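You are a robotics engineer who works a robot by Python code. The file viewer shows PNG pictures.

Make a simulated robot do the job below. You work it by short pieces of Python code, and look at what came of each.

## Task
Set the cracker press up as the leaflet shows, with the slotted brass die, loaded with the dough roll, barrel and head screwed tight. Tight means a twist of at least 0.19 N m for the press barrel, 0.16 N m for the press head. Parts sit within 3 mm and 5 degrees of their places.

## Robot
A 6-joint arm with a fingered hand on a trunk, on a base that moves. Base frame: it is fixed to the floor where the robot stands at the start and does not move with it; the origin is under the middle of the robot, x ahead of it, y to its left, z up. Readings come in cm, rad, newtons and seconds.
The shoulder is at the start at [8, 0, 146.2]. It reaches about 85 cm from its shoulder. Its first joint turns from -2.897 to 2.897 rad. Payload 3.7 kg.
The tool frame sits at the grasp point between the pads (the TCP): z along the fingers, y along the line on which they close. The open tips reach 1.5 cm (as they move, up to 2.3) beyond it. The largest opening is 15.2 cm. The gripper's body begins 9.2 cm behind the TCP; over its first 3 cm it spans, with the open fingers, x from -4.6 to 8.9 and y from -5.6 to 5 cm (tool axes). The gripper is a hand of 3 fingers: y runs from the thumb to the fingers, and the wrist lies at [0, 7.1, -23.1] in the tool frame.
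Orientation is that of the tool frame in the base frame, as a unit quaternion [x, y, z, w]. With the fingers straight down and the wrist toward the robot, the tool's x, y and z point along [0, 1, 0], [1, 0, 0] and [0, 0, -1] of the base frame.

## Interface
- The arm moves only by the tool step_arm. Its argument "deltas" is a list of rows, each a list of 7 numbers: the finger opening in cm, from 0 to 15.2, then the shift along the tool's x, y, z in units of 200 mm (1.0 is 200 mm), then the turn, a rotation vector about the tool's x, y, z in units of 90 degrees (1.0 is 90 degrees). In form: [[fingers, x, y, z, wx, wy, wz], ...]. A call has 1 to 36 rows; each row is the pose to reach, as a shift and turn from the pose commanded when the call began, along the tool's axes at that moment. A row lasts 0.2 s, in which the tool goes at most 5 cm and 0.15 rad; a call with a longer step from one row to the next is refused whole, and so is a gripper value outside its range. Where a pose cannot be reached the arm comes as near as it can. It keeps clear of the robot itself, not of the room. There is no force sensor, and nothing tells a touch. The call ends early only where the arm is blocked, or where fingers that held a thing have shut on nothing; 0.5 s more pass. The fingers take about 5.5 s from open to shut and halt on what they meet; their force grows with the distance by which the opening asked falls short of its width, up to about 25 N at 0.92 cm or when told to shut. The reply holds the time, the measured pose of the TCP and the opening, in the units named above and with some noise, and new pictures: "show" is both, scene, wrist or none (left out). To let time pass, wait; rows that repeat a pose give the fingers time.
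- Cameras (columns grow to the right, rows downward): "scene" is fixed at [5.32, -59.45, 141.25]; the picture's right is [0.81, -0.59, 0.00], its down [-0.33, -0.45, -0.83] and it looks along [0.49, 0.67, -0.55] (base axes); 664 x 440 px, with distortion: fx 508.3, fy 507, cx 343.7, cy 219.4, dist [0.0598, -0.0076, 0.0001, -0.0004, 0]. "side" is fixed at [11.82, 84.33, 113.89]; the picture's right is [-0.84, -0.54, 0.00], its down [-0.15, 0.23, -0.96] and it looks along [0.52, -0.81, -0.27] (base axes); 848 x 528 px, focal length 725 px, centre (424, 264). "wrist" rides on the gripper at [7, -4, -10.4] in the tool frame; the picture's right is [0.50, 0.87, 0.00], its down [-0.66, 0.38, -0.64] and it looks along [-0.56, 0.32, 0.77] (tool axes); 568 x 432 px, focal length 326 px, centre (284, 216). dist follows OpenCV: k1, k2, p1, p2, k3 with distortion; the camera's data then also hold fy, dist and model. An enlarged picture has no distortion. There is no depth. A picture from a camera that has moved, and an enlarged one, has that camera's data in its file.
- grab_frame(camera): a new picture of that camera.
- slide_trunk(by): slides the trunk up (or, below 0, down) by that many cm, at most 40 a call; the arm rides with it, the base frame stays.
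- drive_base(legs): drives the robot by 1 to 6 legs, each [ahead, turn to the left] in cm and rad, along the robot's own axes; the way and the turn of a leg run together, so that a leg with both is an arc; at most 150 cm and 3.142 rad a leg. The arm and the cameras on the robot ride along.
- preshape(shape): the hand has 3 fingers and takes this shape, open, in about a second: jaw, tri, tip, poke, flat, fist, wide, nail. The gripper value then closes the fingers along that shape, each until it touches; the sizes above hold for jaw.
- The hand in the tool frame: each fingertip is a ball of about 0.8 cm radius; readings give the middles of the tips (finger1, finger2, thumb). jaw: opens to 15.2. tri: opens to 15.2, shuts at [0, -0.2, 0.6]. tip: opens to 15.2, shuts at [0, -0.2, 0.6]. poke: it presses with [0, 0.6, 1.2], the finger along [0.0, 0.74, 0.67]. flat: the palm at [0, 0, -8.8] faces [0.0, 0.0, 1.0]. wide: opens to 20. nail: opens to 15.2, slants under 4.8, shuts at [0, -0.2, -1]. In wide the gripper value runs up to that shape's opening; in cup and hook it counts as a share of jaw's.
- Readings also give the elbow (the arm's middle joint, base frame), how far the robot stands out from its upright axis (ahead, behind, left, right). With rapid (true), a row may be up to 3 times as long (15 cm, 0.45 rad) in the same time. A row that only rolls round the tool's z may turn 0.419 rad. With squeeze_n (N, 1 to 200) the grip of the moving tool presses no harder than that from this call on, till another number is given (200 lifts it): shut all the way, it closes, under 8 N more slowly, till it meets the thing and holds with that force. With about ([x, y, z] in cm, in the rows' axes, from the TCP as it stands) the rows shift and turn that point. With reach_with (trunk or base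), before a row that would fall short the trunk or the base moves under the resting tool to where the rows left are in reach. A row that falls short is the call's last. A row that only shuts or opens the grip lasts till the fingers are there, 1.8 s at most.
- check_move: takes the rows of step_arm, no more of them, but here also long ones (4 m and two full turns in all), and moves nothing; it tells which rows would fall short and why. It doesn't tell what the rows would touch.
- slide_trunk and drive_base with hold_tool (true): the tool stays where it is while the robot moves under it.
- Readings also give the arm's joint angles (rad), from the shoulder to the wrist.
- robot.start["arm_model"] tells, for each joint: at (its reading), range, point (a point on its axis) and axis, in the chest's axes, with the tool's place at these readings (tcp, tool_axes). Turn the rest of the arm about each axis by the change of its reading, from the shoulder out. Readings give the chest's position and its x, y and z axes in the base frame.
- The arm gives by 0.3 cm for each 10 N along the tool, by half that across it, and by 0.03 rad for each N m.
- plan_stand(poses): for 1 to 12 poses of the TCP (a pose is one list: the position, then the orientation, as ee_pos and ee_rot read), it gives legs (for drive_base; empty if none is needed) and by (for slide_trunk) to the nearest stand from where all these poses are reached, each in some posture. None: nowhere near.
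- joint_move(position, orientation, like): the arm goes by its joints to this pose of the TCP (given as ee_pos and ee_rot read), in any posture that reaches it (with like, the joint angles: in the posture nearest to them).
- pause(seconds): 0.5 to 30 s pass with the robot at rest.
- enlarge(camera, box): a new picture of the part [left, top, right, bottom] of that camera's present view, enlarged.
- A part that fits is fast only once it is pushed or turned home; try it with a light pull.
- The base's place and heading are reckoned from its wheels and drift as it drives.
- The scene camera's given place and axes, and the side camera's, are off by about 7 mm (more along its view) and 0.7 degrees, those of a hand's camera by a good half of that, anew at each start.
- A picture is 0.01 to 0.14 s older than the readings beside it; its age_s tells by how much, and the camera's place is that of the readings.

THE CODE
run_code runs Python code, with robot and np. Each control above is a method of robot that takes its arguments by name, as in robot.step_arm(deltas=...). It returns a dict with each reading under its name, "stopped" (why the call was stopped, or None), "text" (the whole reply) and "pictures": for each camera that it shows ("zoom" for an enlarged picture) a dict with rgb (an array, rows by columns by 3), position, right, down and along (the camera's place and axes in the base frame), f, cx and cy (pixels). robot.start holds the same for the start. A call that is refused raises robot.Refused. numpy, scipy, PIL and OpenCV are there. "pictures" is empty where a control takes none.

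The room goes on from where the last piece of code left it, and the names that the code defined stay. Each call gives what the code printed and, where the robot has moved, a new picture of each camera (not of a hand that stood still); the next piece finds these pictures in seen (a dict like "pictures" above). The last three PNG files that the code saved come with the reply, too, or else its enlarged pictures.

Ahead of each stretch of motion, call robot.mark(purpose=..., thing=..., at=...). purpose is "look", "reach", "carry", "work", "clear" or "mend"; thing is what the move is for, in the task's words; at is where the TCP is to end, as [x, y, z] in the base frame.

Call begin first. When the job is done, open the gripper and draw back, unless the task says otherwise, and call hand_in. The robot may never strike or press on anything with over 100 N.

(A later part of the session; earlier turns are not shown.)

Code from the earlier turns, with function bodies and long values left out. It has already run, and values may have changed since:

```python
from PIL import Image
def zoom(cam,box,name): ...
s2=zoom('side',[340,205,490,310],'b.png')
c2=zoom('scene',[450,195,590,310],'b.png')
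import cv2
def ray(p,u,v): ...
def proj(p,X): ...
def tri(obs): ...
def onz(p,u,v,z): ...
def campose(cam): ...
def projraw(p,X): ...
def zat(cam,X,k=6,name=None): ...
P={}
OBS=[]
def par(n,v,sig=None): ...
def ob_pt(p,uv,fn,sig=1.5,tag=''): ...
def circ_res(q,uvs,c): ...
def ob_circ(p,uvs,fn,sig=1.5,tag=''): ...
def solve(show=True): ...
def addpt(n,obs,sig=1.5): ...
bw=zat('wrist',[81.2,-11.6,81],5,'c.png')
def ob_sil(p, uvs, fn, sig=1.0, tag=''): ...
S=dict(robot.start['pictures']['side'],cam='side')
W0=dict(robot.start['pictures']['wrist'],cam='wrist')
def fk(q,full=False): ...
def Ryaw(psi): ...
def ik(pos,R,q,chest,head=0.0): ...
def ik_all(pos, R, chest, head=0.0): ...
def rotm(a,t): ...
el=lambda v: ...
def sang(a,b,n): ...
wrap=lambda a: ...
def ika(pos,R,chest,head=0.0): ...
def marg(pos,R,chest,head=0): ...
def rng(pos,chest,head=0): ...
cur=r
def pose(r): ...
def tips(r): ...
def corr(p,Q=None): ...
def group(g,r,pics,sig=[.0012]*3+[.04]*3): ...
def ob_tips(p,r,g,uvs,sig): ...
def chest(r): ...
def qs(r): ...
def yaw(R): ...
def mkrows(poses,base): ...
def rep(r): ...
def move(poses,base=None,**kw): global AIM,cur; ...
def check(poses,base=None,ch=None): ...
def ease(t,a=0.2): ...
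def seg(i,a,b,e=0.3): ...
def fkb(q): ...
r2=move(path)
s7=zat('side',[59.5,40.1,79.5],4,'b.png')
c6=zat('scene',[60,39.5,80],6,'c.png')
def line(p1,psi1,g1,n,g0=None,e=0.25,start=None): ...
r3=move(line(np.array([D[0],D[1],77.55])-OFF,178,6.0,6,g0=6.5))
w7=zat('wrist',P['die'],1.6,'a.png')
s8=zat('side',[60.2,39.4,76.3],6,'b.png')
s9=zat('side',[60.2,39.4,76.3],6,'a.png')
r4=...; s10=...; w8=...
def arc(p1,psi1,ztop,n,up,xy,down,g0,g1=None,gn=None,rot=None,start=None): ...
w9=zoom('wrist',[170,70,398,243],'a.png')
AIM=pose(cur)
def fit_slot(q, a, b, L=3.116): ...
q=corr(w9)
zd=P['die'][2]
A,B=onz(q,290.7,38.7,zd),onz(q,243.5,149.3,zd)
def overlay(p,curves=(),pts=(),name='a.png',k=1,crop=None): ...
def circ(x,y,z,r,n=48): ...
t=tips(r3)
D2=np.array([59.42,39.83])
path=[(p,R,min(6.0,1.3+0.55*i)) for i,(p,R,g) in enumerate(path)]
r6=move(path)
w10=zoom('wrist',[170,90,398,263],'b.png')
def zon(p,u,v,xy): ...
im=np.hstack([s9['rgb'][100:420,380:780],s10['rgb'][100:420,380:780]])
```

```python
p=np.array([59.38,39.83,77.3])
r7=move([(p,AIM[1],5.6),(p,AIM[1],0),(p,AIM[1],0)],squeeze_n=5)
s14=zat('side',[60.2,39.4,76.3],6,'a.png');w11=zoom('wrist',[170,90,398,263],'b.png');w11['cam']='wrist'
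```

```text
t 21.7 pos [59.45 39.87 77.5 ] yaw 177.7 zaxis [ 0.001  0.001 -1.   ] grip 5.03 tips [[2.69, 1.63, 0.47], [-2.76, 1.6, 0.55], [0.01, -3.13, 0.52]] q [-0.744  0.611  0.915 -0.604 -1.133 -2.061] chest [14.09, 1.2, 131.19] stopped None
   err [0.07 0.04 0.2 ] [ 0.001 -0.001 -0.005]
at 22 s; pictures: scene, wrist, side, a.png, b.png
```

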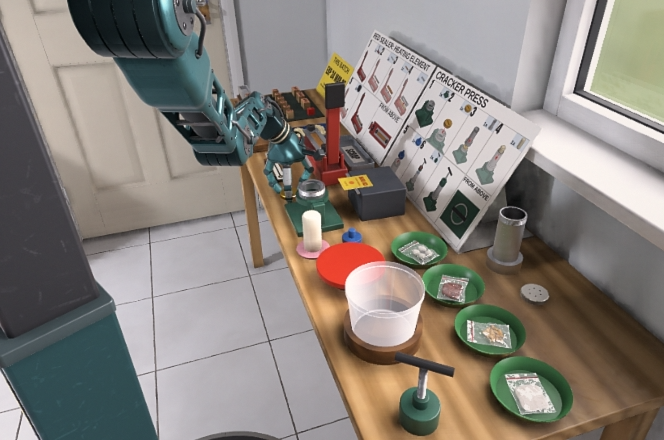

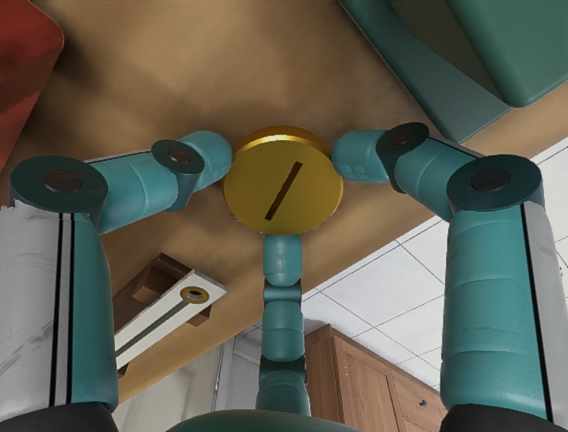

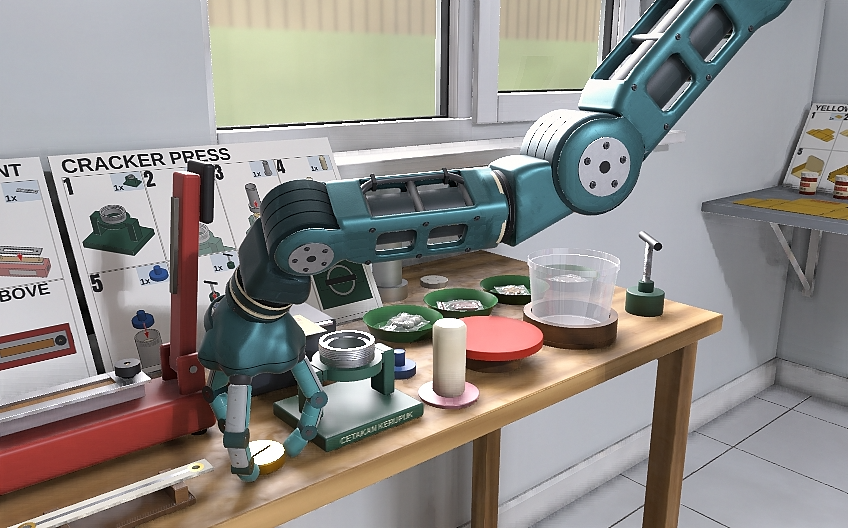

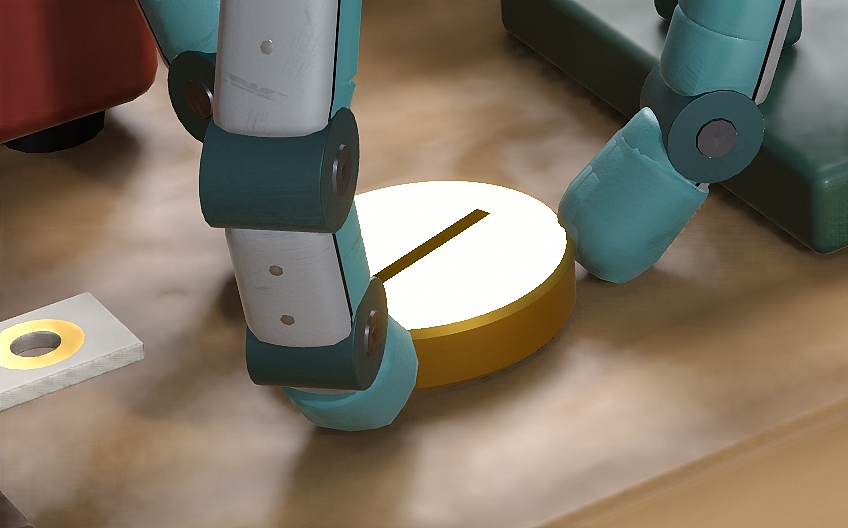

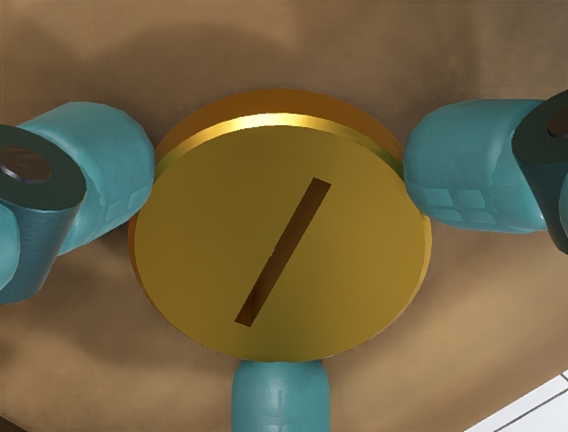

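```python
path=line(p+np.array([0,0,1.2]),178,0,3)
r8=move(path+[path[-1]]*10)
w12=zoom('wrist',[170,90,398,263],'b.png');w12['cam']='wrist';s15=zat('side',[60.2,39.4,77.3],6,'a.png')
def shift(a,b,box):
    l,t,rr,bb=box;A=cv2.cvtColor(a['rgb'],cv2.COLOR_RGB2GRAY).astype(np.float32);B=cv2.cvtColor(b['rgb'],cv2.COLOR_RGB2GRAY).astype(np.float32)
    m=cv2.matchTemplate(B,A[t:bb,l:rr],cv2.TM_CCOEFF_NORMED);y,x=np.unravel_index(m.argmax(),m.shape)
    f=lambda a,b,c:0.5*(a-c)/(a-2*b+c)
    return np.array([x-l+f(*m[y,x-1:x+2]),y-t+f(*m[y-1:y+2,x]),m.max()])
print(shift(w11,w12,(220,165,345,340)),shift(w11,w8,(220,165,345,340)))
```

```text
t 24.4 pos [59.36 39.76 78.49] yaw 177.7 zaxis [-0.001 -0.001 -1.   ] grip 4.95 tips [[2.69, 1.63, 0.47], [-2.76, 1.6, 0.55], [0.0, -3.16, 0.58]] q [-0.744  0.602  0.97  -0.588 -1.176 -2.093] chest [14.14, 1.22, 131.19] stopped None
   err [-0.02 -0.07 -0.01] [-0.001  0.001 -0.005]
[-0.038 -2.889  0.988] [-6.918 -4.821  0.86 ]
at 24 s; pictures: scene, wrist, side, b.png, a.png
```

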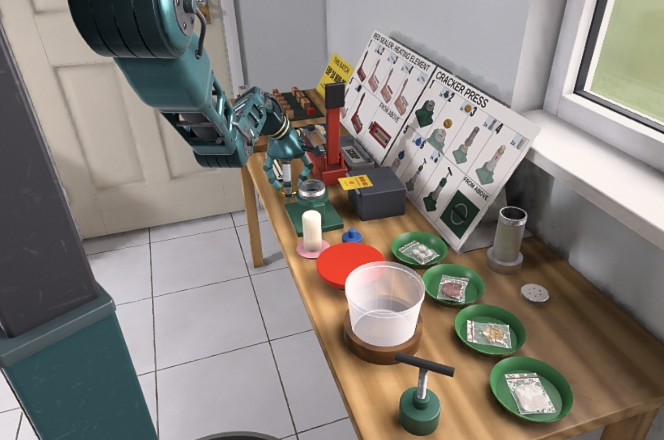

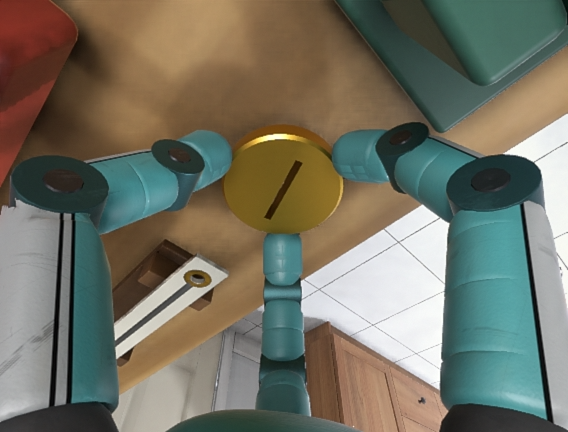

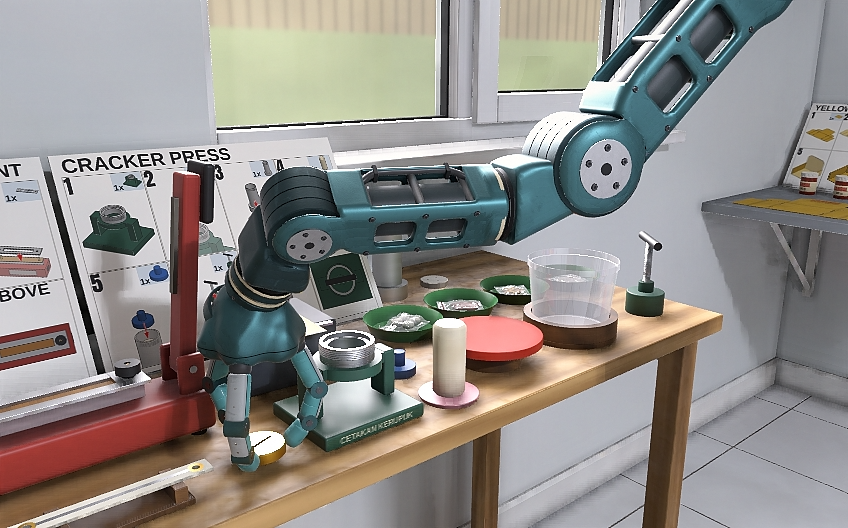

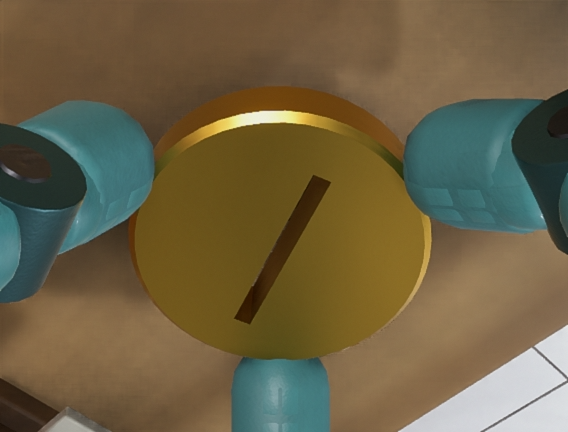

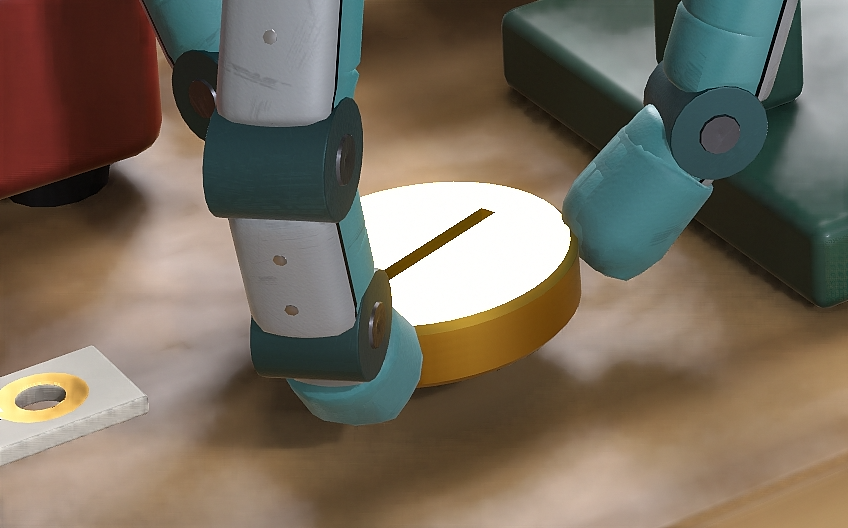

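```python
print('fingers',shift(w11,w12,(420,130,510,225)),shift(w11,w12,(20,110,140,240)))
r=robot.pause(seconds=0.8)
w13=zoom('wrist',[170,90,398,263],'b.png');w13['cam']='wrist'
print(r['time'],shift(w12,w13,(220,165,345,340)),shift(w12,w13,(420,130,510,225)))
```

```text
fingers [ 0.141 -0.404  0.923] [-0.24  -1.051  0.988]
25.2 [ 0.004 -0.004  0.998] [-0.009  0.012  0.992]
at 25 s; pictures: scene, wrist, side, b.png
```

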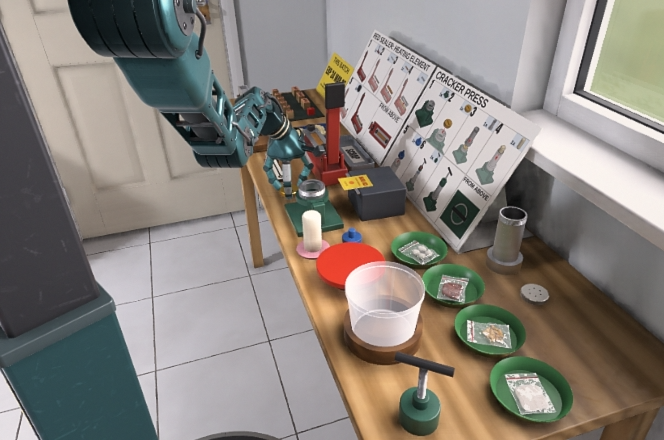

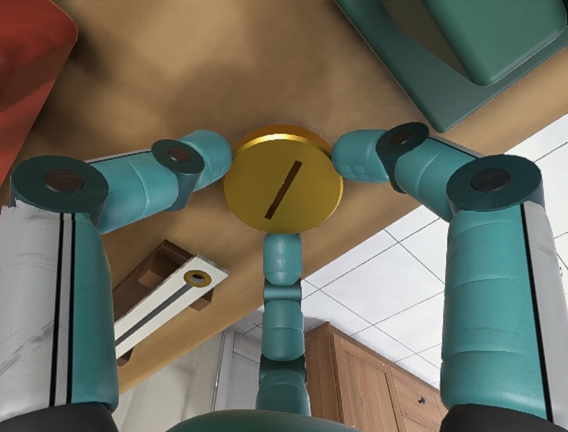

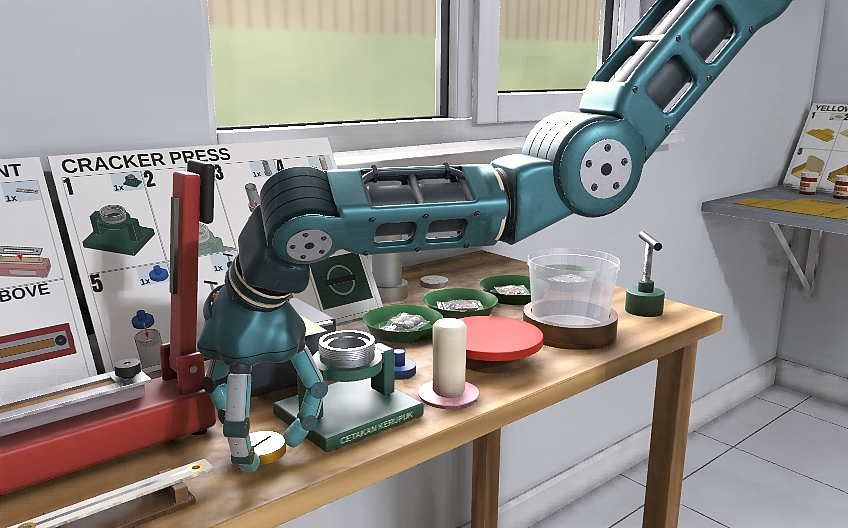

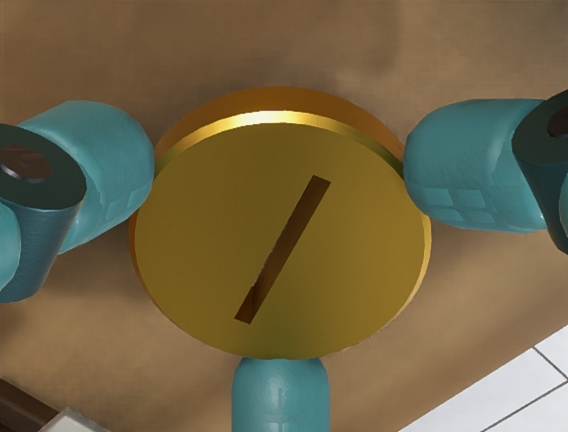

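```python
N=P['neck'].copy()
robot.mark(purpose='carry',thing='slotted brass die',at=[N[0],N[1],86.4])
path=arc([N[0],N[1],87.3],158.5,88.0,26,(0,15),(10,26),(21,26),0)
r9=move(path)
w14=zoom('wrist',[170,70,398,243],'a.png');w14['cam']='wrist'
s16=zat('side',[59.08,26.4,83.8],6,'b.png');c8=zat('scene',[59.08,26.4,83.8],10,'c.png')
```

```text
t 30.8 pos [58.48 27.19 87.27] yaw 158.7 zaxis [-0.001 -0.003 -1.   ] grip 4.79 tips [[2.68, 1.63, 0.71], [-2.66, 1.52, 0.62], [0.0, -3.13, 0.58]] q [-0.593  0.38   1.693 -0.62  -1.693 -2.229] chest [14.13, 1.21, 131.19] stopped None
   err [ 0.088 -0.024 -0.03 ] [-0.003  0.001  0.003]
at 31 s; pictures: scene, wrist, side, a.png, b.png, c.png
```

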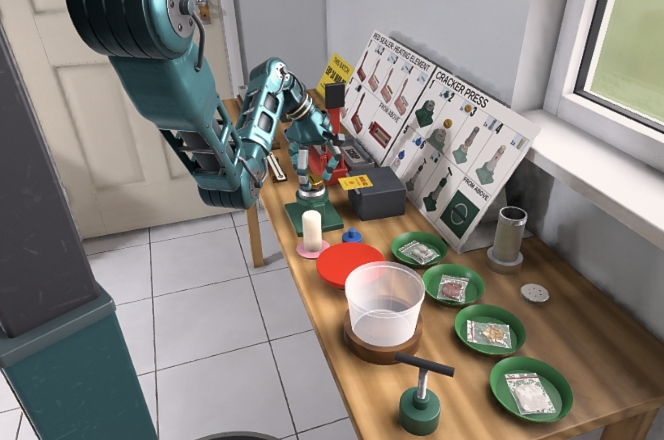

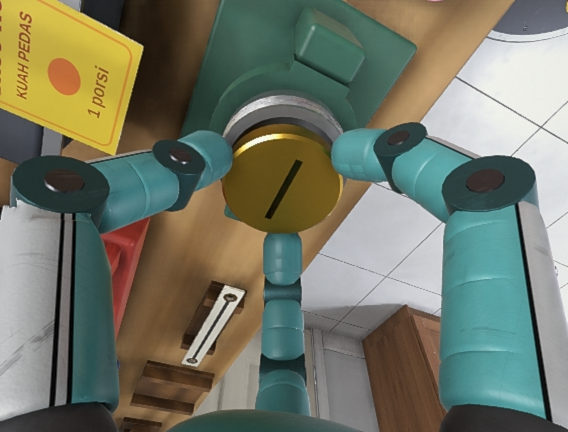

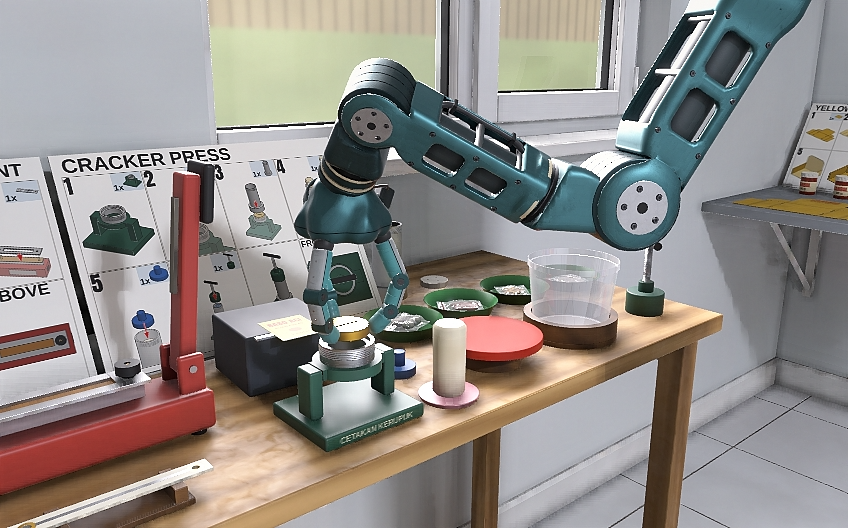

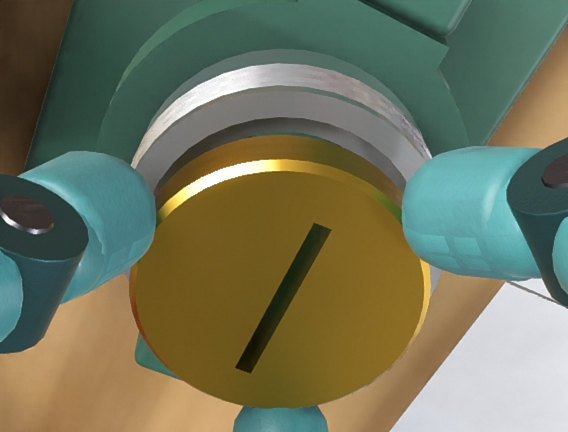

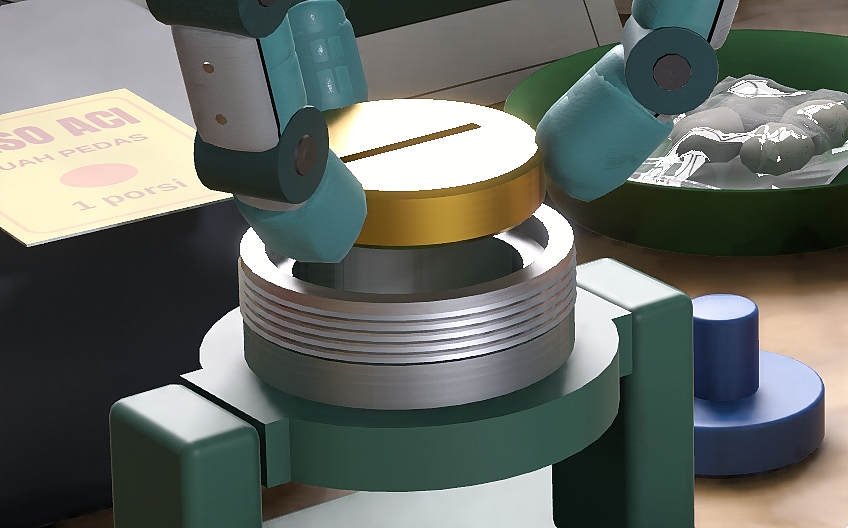

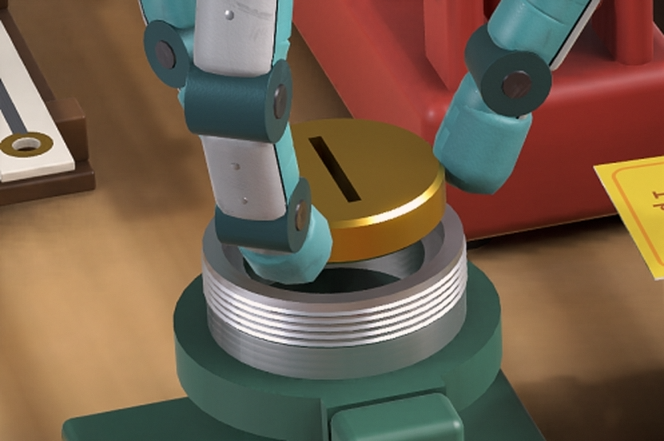

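```python
from scipy.ndimage import map_coordinates,gaussian_filter
def edges(p,c,a0,a1,n=12,w=6,minc=6):
    q=corr(p);im=gaussian_filter(p['rgb'].astype(float),(0.8,0.8,0));out=[]
    for a in np.radians(np.linspace(a0,a1,n)):
        f=lambda a:proj(q,[c[0]+c[3]*np.cos(a),c[1]+c[3]*np.sin(a),c[2]])
        u=f(a);t=f(a+1e-3)-u;t/=np.linalg.norm(t);nn=np.array([t[1],-t[0]])
        s=np.arange(-w,w+.01,0.25)
        prof=np.mean([[map_coordinates(im[...,k],[(u[1]+s*nn[1]+j*t[1]-.5),(u[0]+s*nn[0]+j*t[0]-.5)],order=1) for k in range(3)] for j in (-2,-1,0,1,2)],0)
        g=np.linalg.norm(prof[:,4:]-prof[:,:-4],axis=0);i=g.argmax()
        if g[i]>minc and 0<i<len(g)-1: out.append(u+s[i+2]*nn)
    return np.array(out)
def showpts(p,sets,name,k=2,crop=None):
    im=p['rgb'].copy();l=t=0
    if crop: l,t,rr,b=crop;im=im[t:b,l:rr]
    im=cv2.resize(im,None,fx=k,fy=k,interpolation=cv2.INTER_CUBIC)
    cols=[(255,0,0),(0,255,0),(0,128,255),(255,0,255),(255,255,0)]
    for j,S_ in enumerate(sets):
        for u in S_: cv2.circle(im,(int((u[0]-l)*k),int((u[1]-t)*k)),2,cols[j%5],-1)
    Image.fromarray(im).save(name)
group('g9',r9,[w14])
addpt('hA',[(s16,474.5,125.5),(c8,353.5,200),(w14,323,226)],1);addpt('hB',[(c8,315,137),(w14,243,370.5)],1)
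e1=edges(w14,[*P['neck'],3.0],238,318,9,8);e2=edges(w14,[*P['neck'],2.54],238,318,9,8)
showpts(w14,[e1,e2,proj(corr(w14),circ(*P['neck'],3.0))],'a.png')
ob_circ(w14,e1,lambda Q:[*Q['neck'],Q['neck_r'][0]],tag='neck w14 o');ob_circ(w14,e2,lambda Q:[*Q['neck'],Q['neck_r'][1]],tag='neck w14 i')
SD=solve(False)
print(P['neck'],SD['neck'],(P['hA']+P['hB'])/2,P['hB']-P['hA'],P['g9'],P['wrist'],P['zt'])
for t,f in OBS[-7:]: print(t,f(P).round(1))
Dm=(P['hA']+P['hB'])/2
overlay(s16,[circ(*Dm,2.37),circ(*P['neck'],2.54),circ(*P['neck'],3.0)],[],'b.png',2,(200,80,620,330))
overlay(c8,[circ(*Dm,2.37),circ(*P['neck'],2.54),circ(*P['neck'],3.0)],[],'c.png',2.5,(180,100,500,330))
```

```text
[58.416 27.174 85.036] [0.053 0.053 0.11 ] [58.493 27.103 86.856] [0.89  3.007 0.048] [-0.     0.    -0.    -0.016  0.029  0.018] [0.01  0.    0.002 0.015 0.319 0.033] [76.086]
hA:side [ 1.  -0.1]
hA:scene [0.7 0.8]
hA:wrist [-0.5  1.1]
hB:scene [-0.3 -0.3]
hB:wrist [-0.1 -0.3]
neck w14 o [ 1.8 -0.8 -1. ]
neck w14 i [ 0.2  0.4  0.4  0.6  0.1  0.2 -0.1 -0.3 -0.5]
at 31 s; pictures: a.png, b.png, c.png
```

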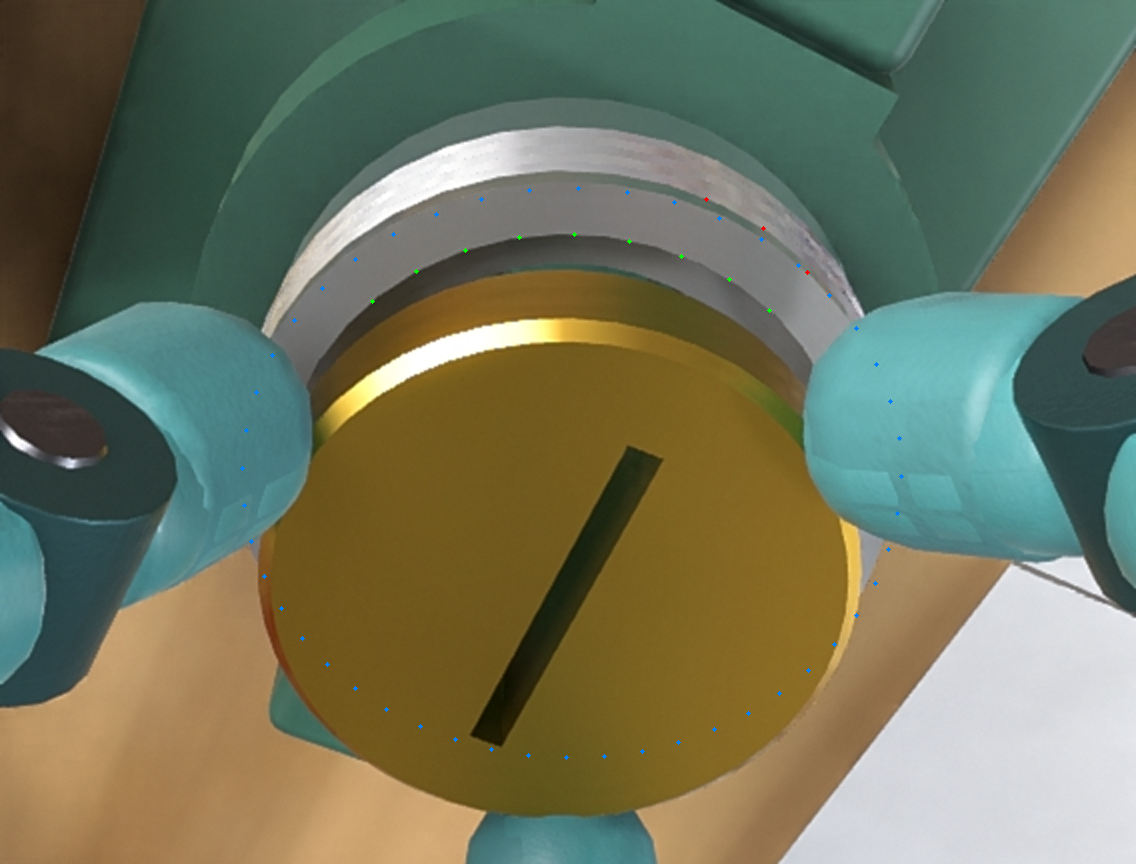

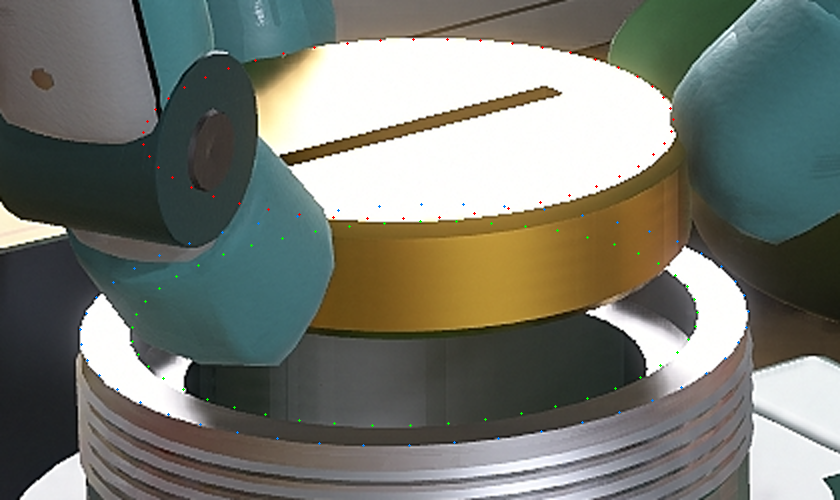

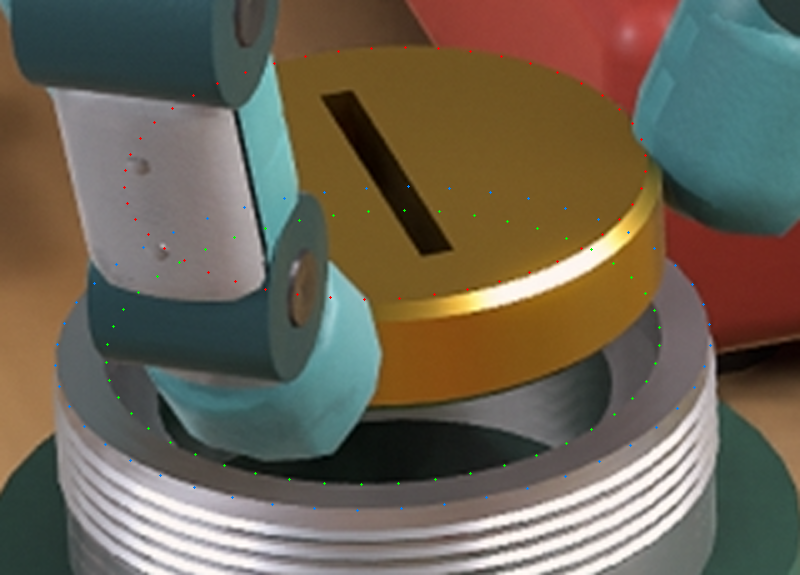

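```python
p=AIM[0]+np.array([-0.08,0.07,-0.82])
path=line(p,158.5,0,4)
path=[(np.r_[p[:2],a[2]],R,g) for a,R,g in path]
r=move(path)
s17=zat('side',[59.08,26.4,83.8],6,'b.png');c9=zat('scene',[59.08,26.4,83.8],10,'c.png')
ds_=shift(s16,s17,(400,110,500,150));dc_=shift(c8,c9,(305,130,370,210));print(ds_,dc_)
X,e=tri([(corr(s17),474.5+ds_[0],125.5+ds_[1]),(corr(c9),353.5+dc_[0],200+dc_[1])]);X0,_=tri([(corr(s16),474.5,125.5),(corr(c8),353.5,200)])
off=Dm+X-X0-P['neck'];print(off,e)
if np.linalg.norm(off[:2])<0.07:
    robot.mark(purpose='clear',thing='slotted brass die',at=list(p+[0,0,3]))
    r=move([(p,AIM[1],5.3),(p,AIM[1],5.7),(p+[0,0,0.3],AIM[1],6.1),(p+[0,0,1.2],AIM[1],6.5),(p+[0,0,2.5],AIM[1],6.5)])
    s18=zat('side',[59.08,26.4,83.8],6,'b.png');c10=zat('scene',[59.08,26.4,83.8],10,'c.png');w15=zoom('wrist',[170,50,398,223],'a.png');w15['cam']='wrist'
```

```text
t 32.1 pos [58.39 27.16 86.5 ] yaw 158.7 zaxis [-0.003 -0.002 -1.   ] grip 4.82 tips [[2.68, 1.63, 0.71], [-2.66, 1.52, 0.62], [0.0, -3.13, 0.58]] q [-0.595  0.375  1.67  -0.62  -1.67  -2.211] chest [14.13, 1.21, 131.19] stopped None
   err [ 0.078 -0.124  0.02 ] [-0.002  0.003  0.004]
[-1.214 45.963  0.969] [-2.101 31.276  0.99 ]
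[0.045 0.037 0.974] [0.0, 0.0]
t 34.1 pos [58.43 27.38 89.2 ] yaw 158.7 zaxis [-0.002 -0.001 -1.   ] grip 6.57 tips [[3.52, 2.0, 0.58], [-3.55, 2.02, 0.63], [-0.05, -4.11, 0.56]] q [-0.599  0.401  1.731 -0.627 -1.742 -2.26 ] chest [14.12, 1.2, 131.18] stopped None
   err [0.118 0.096 0.22 ] [-0.001  0.002  0.004]
at 34 s; pictures: scene, wrist, side, b.png, c.png, a.png
```

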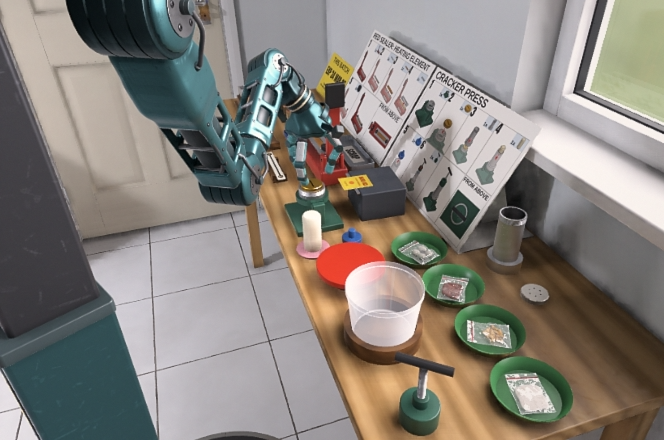

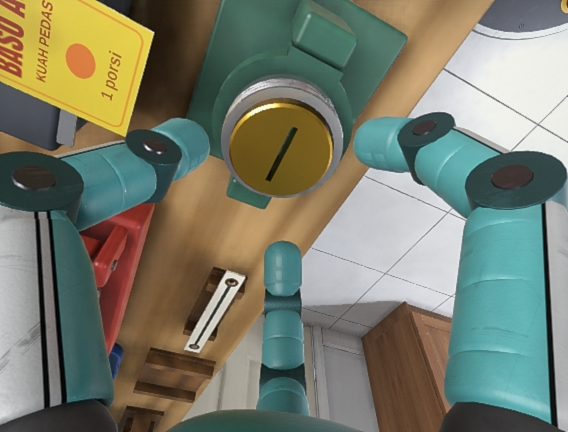

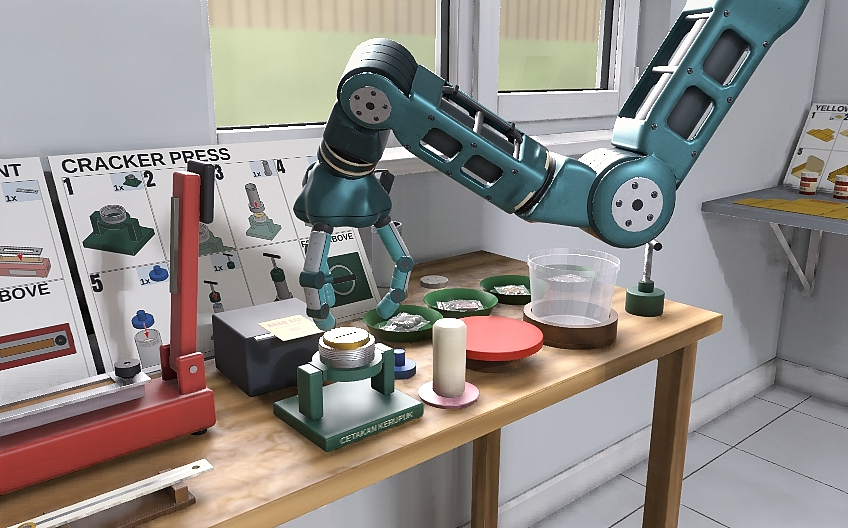

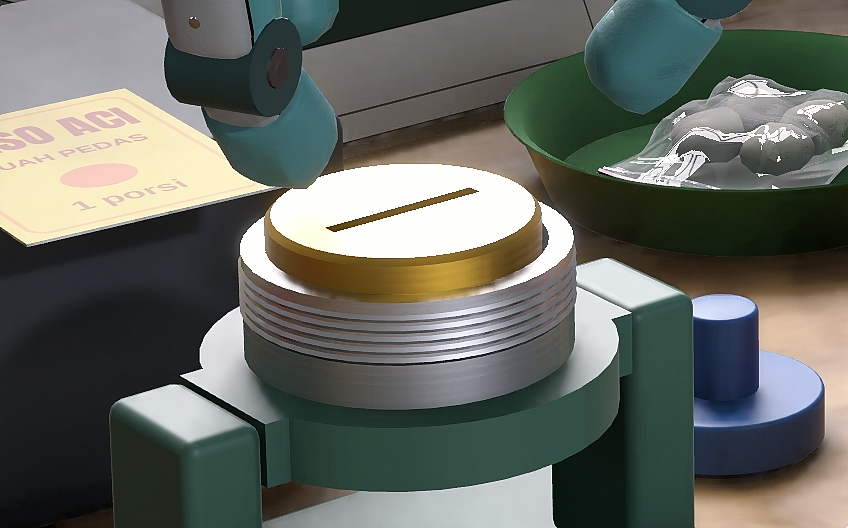

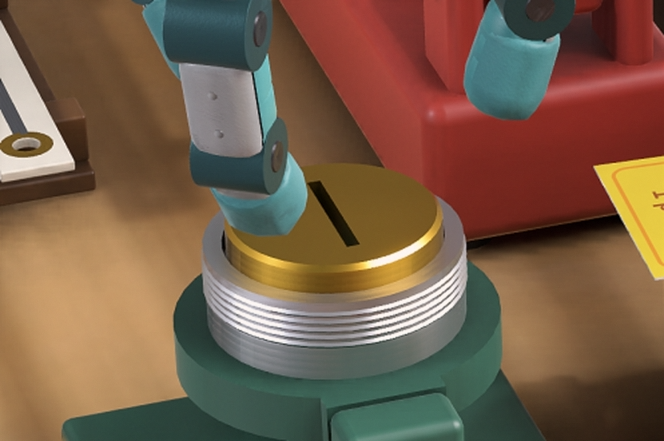

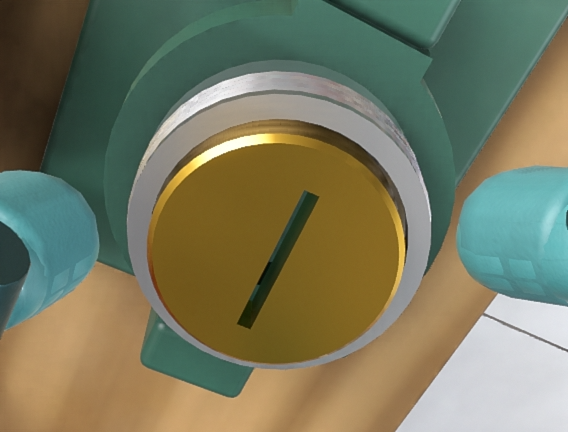

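```python
r10=cur
group('g10',r10,[w15])
addpt('iA',[(s18,471,189.5),(c10,352.5,245),(w15,312.5,193.3)],1);addpt('iB',[(s18,333,229.5),(c10,315,181.5),(w15,244,326.5)],1)
e2=edges(w15,[*P['neck'],2.54],238,318,9,8);ob_circ(w15,e2,lambda Q:[*Q['neck'],Q['neck_r'][1]],tag='neck w15 i')
SD=solve(False);print(P['iA'],P['iB'],P['neck'])
def plane(p,a,b):
    q=corr(p);o,d1=ray(q,*a);_,d2=ray(q,*b);n=np.cross(d1,d2);n/=np.linalg.norm(n);return n,n@o
def cut(pl1,pl2,n3,c3): return np.linalg.solve(np.array([pl1[0],pl2[0],n3]),[pl1[1],pl2[1],c3])
l1=plane(s2,(73,0),(262,512));l2=plane(c2,(100,222),(278,0))
for z in (76.1,85,90,95,102): print('leaflet edge',cut(l1,l2,[0,0,1],z))
LE=[cut(l1,l2,[0,0,1],z) for z in (76.1,103.5)]
a=zoom('scene',[470,90,664,260],'a.png');a['cam']='scene';b=zoom('side',[310,100,700,240],'b.png');b['cam']='side'
```

```text
[58.005 25.73  85.641] [58.874 28.708 85.663] [58.389 27.175 85.047]
leaflet edge [74.922 -2.969 76.1  ]
leaflet edge [80.833 -5.016 85.   ]
leaflet edge [84.154 -6.166 90.   ]
leaflet edge [87.475 -7.315 95.   ]
leaflet edge [ 92.124  -8.925 102.   ]
at 34 s; pictures: a.png, b.png
```

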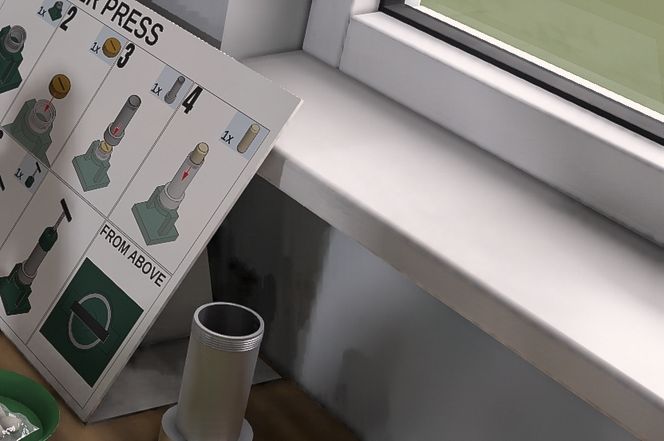

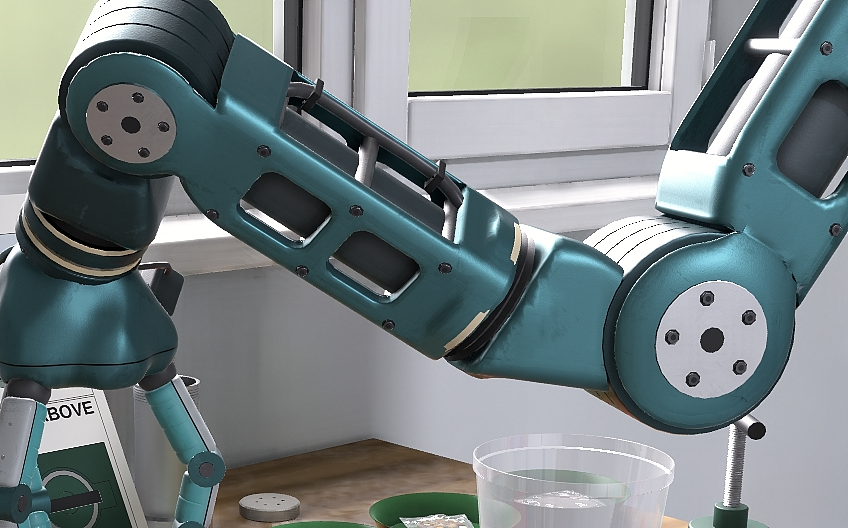

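```python
l3=plane(bw,(279,30),(435,432))
for z in (76.1,85,90,95,102): print('leaflet edge',cut(l3,l2,[0,0,1],z),cut(l3,l1,[0,0,1],z))
print(tri([(corr(S),319,137),(corr(a),302,99)]),onz(corr(c2),100,222,76.1),onz(corr(bw),277,27,76.1))
m1=plane(a,(258,177),(640,440));m2=plane(S,(343,181),(685,141))
for y in (-5,-15,-30): print('sill',cut(m1,m2,[0,1,0],y))
LE=[onz(corr(c2),100,222,76.1),tri([(corr(S),319,137),(corr(a),302,99)])[0]]
B=P['barrel'].copy();print(B)
def handballs(p,R,g):
    rt=g/2+0.8;out=[]
    for ang in (30,150,270):
        e=np.array([np.cos(np.radians(ang)),np.sin(np.radians(ang)),0])
        ch_=[(rt,0.6,1.0),(rt+1.15,-1.3,1.3),(3.6+0.62*rt,-4.9,1.4),(3.6,-9.0,1.3)]
        for (r1,z1,b1),(r2,z2,b2) in zip(ch_,ch_[1:]):
            for t in (0,.33,.66): out.append((p+R@(e*(r1+(r2-r1)*t)+[0,0,z1+(z2-z1)*t]),b1 if t==0 else 1.1))
    out.append((p+R@np.array([0,0,-11.5]),4.8));out.append((p+R@np.array([7.6,-4.4,-11.3]),2.0))
    return out
def leafdist(X):
    u=LE[1]-LE[0];L=np.linalg.norm(u);u=u/L;v=np.array([0.275,0.961,0]);v=v-u*(u@v);v/=np.linalg.norm(v)
    d=X-LE[0];c=LE[0]+u*np.clip(d@u,0,L)+v*np.clip(d@v,0,40);return np.linalg.norm(X-c)
ch,hd=chest(cur)
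for z in (85.5,86.5,87.3):
    for psi in (140,150,156,160):
        print(z,psi,round(min(leafdist(X)-b for zz in (z,z+2,z+4,z+6) for X,b in handballs(np.array([B[0],B[1],zz]),Ryaw(psi),6.3)),2),ika([B[0],B[1],z],Ryaw(psi),ch,hd))
```

```text
leaflet edge [75.107 -2.902 76.1  ] [72.69  -0.531 76.1  ]
leaflet edge [80.547 -5.119 85.   ] [84.276 -8.778 85.   ]
leaflet edge [83.602 -6.364 90.   ] [ 90.785 -13.411  90.   ]
leaflet edge [86.658 -7.61  95.   ] [ 97.293 -18.044  95.   ]
leaflet edge [ 90.936  -9.353 102.   ] [106.406 -24.53  102.   ]
(array([ 90.394,  -6.634, 102.327]), [0.28, 0.28]) [75.674 -2.698 76.1  ] [75.703 -3.542 76.1  ]
sill [89.273 -5.    95.244]
sill [ 86.231 -15.     95.263]
sill [ 81.668 -30.     95.29 ]
[ 80.157 -10.853  88.558]
85.5 140 0.35 [ 0.31   0.806  0.84  -0.387 -1.054 -2.516]
85.5 150 0.73 [ 0.331  0.78   0.892 -0.255 -1.018 -2.741]
85.5 156 1.1 [ 0.344  0.77   0.912 -0.169 -1.002 -2.879]
85.5 160 1.38 [ 0.353  0.766  0.92  -0.109 -0.996 -2.972]
86.5 140 0.48 [ 0.31   0.804  0.882 -0.379 -1.091 -2.533]
86.5 150 1.01 [ 0.331  0.779  0.931 -0.249 -1.055 -2.752]
86.5 156 1.42 [ 0.344  0.77   0.95  -0.165 -1.04  -2.886]
86.5 160 1.72 [ 0.353  0.766  0.958 -0.107 -1.033 -2.977]
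87.3 140 0.67 [ 0.31   0.804  0.912 -0.373 -1.12  -2.546]
87.3 150 1.28 [ 0.331  0.78   0.96  -0.245 -1.084 -2.76 ]
87.3 156 1.71 [ 0.344  0.771  0.978 -0.162 -1.069 -2.892]
87.3 160 2.02 [ 0.353  0.767  0.986 -0.105 -1.062 -2.981]
at 34 s; pictures: none, as the robot has not moved
```

```python
pS,RS=pose(robot.start)
WTOOL=dict(position=RS.T@(W0['position']-pS),right=RS.T@W0['right'],down=RS.T@W0['down'],along=RS.T@W0['along'],f=W0['f'],cx=284,cy=216,cam='wrist',rgb=None)
WTOOL['position']=np.array([7,-4.04,-10.44])
def hub(u,v,ang,off):
    o,d=ray(corr(WTOOL),u,v);e=np.array([np.cos(np.radians(ang)),np.sin(np.radians(ang)),0]);n=np.cross([0,0,1],e)
    if n@o<0:n=-n
    X=o+d*(off-n@o)/(n@d);return round(X@e,2),round(X[2],2)
print('6.57',hub(510,178,30,1.15),hub(37,179,270,1.15),hub(563,170,30,1.15),hub(427,128,30,1.0),hub(154,146,270,1.0))
print('4.9',hub(486,181,30,1.15),hub(63,182,270,1.15),hub(541,175,30,1.15),hub(401,138,30,1.0))
p_,R_=pose(r2);print(R_.T@(tri([(corr(s7),347,97),(corr(c6),184,86)])[0]-p_))
SN=np.array([0.9567,-0.291,0]);S0=np.array([86.23,-15,95.26])
def silldist(X):
    a=(S0-X)@SN;b=max(95.26-X[2],X[2]-98.6,0);return np.hypot(max(a,0),b)
def Rtilt(psi,deg,toward): # fingers lean toward the given azimuth
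    a=np.radians(toward);ax=np.array([np.sin(a),-np.cos(a),0]);return rotm(ax,np.radians(deg))@Ryaw(psi)
print(Rtilt(156,10,343)[:,2])
for z,t in ((96,12),(94,12),(92,12),(90,12),(89,9),(88,5),(87,1),(86.3,0)):
    hb=handballs(np.array([B[0],B[1],z]),Rtilt(153,t,0),7)
    print(z,t,round(min(leafdist(X)-b for X,b in hb),2),round(min(silldist(X)-b for X,b in hb),2),ika([B[0],B[1],z],Rtilt(153,t,0),ch,hd))
```

```text
6.57 (np.float64(6.15), np.float64(-4.82)) (np.float64(6.41), np.float64(-5.02)) (np.float64(6.94), np.float64(-5.15)) (np.float64(5.53), np.float64(-1.4)) (np.float64(4.94), np.float64(-1.94))
4.9 (np.float64(5.76), np.float64(-4.63)) (np.float64(6.02), np.float64(-4.83)) (np.float64(6.6), np.float64(-5.06)) (np.float64(4.77), np.float64(-1.28))
[-4.908  3.924 -4.501]
[ 0.166 -0.051 -0.985]
96 12 4.77 0.71 [ 0.356  0.672  1.443 -0.145 -1.237 -2.86 ]
94 12 3.89 0.71 [ 0.356  0.649  1.407 -0.148 -1.179 -2.851]
92 12 3.08 0.54 [ 0.356  0.629  1.366 -0.152 -1.119 -2.841]
90 12 2.36 0.54 [ 0.356  0.612  1.32  -0.158 -1.056 -2.829]
89 9 2.03 0.34 [ 0.351  0.645  1.239 -0.169 -1.06  -2.829]
88 5 1.71 0.88 [ 0.345  0.697  1.126 -0.185 -1.067 -2.828]
87 1 1.25 1.55 [ 0.339  0.757  0.99  -0.202 -1.06  -2.823]
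86.3 0 0.97 1.81 [ 0.337  0.774  0.934 -0.208 -1.039 -2.817]
at 34 s; pictures: none, as the robot has not moved
```

```python
def clear(path): return [round(min(f(X)-b for p,R,g in path for X,b in handballs(p,R,max(g,5))),2) for f in (leafdist,silldist)]
path=arc([B[0]-1.2,B[1]+0.2,93.2],Rtilt(154,18,355),95.5,17,(0,6),(1,16),(12,17),6.5,6.8)
print(clear(path));check(path)
robot.mark(purpose='reach',thing='press barrel',at=[B[0],B[1],86.3])
r11=move(path)
w16=zat('wrist',B-[0,0,2],1.8,'a.png');c11=zat('scene',[82,-11.6,90],4,'b.png');s19=zat('side',[82,-11.6,90],5,'c.png')
```

```text
[np.float64(4.47), np.float64(2.27)]
17 rows; max step 4.11 cm 0.027 rad margins [0.25 0.22 0.2  0.19 0.2  0.24 0.3  0.37 0.32 0.28 0.24 0.2  0.17 0.15
 0.15 0.15 0.15]
every row is in reach
fingertips at the last pose, as now bent (base frame): [[76.1, -13.0, 91.7], [79.0, -6.7, 92.5], [82.8, -12.5, 93.9]]
t 37.8 pos [ 79.08 -10.72  93.15] yaw 153.0 zaxis [ 0.307 -0.025 -0.951] grip 6.75 tips [[3.61, 2.05, 0.67], [-3.61, 2.06, 0.58], [-0.01, -4.26, 0.57]] q [ 0.358  0.536  1.538 -0.145 -1.089 -2.857] chest [14.13, 1.19, 131.19] stopped None
   err [ 0.123 -0.067 -0.05 ] [ 0.002  0.001 -0.001]
at 38 s; pictures: scene, wrist, side, a.png, b.png, c.png
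```

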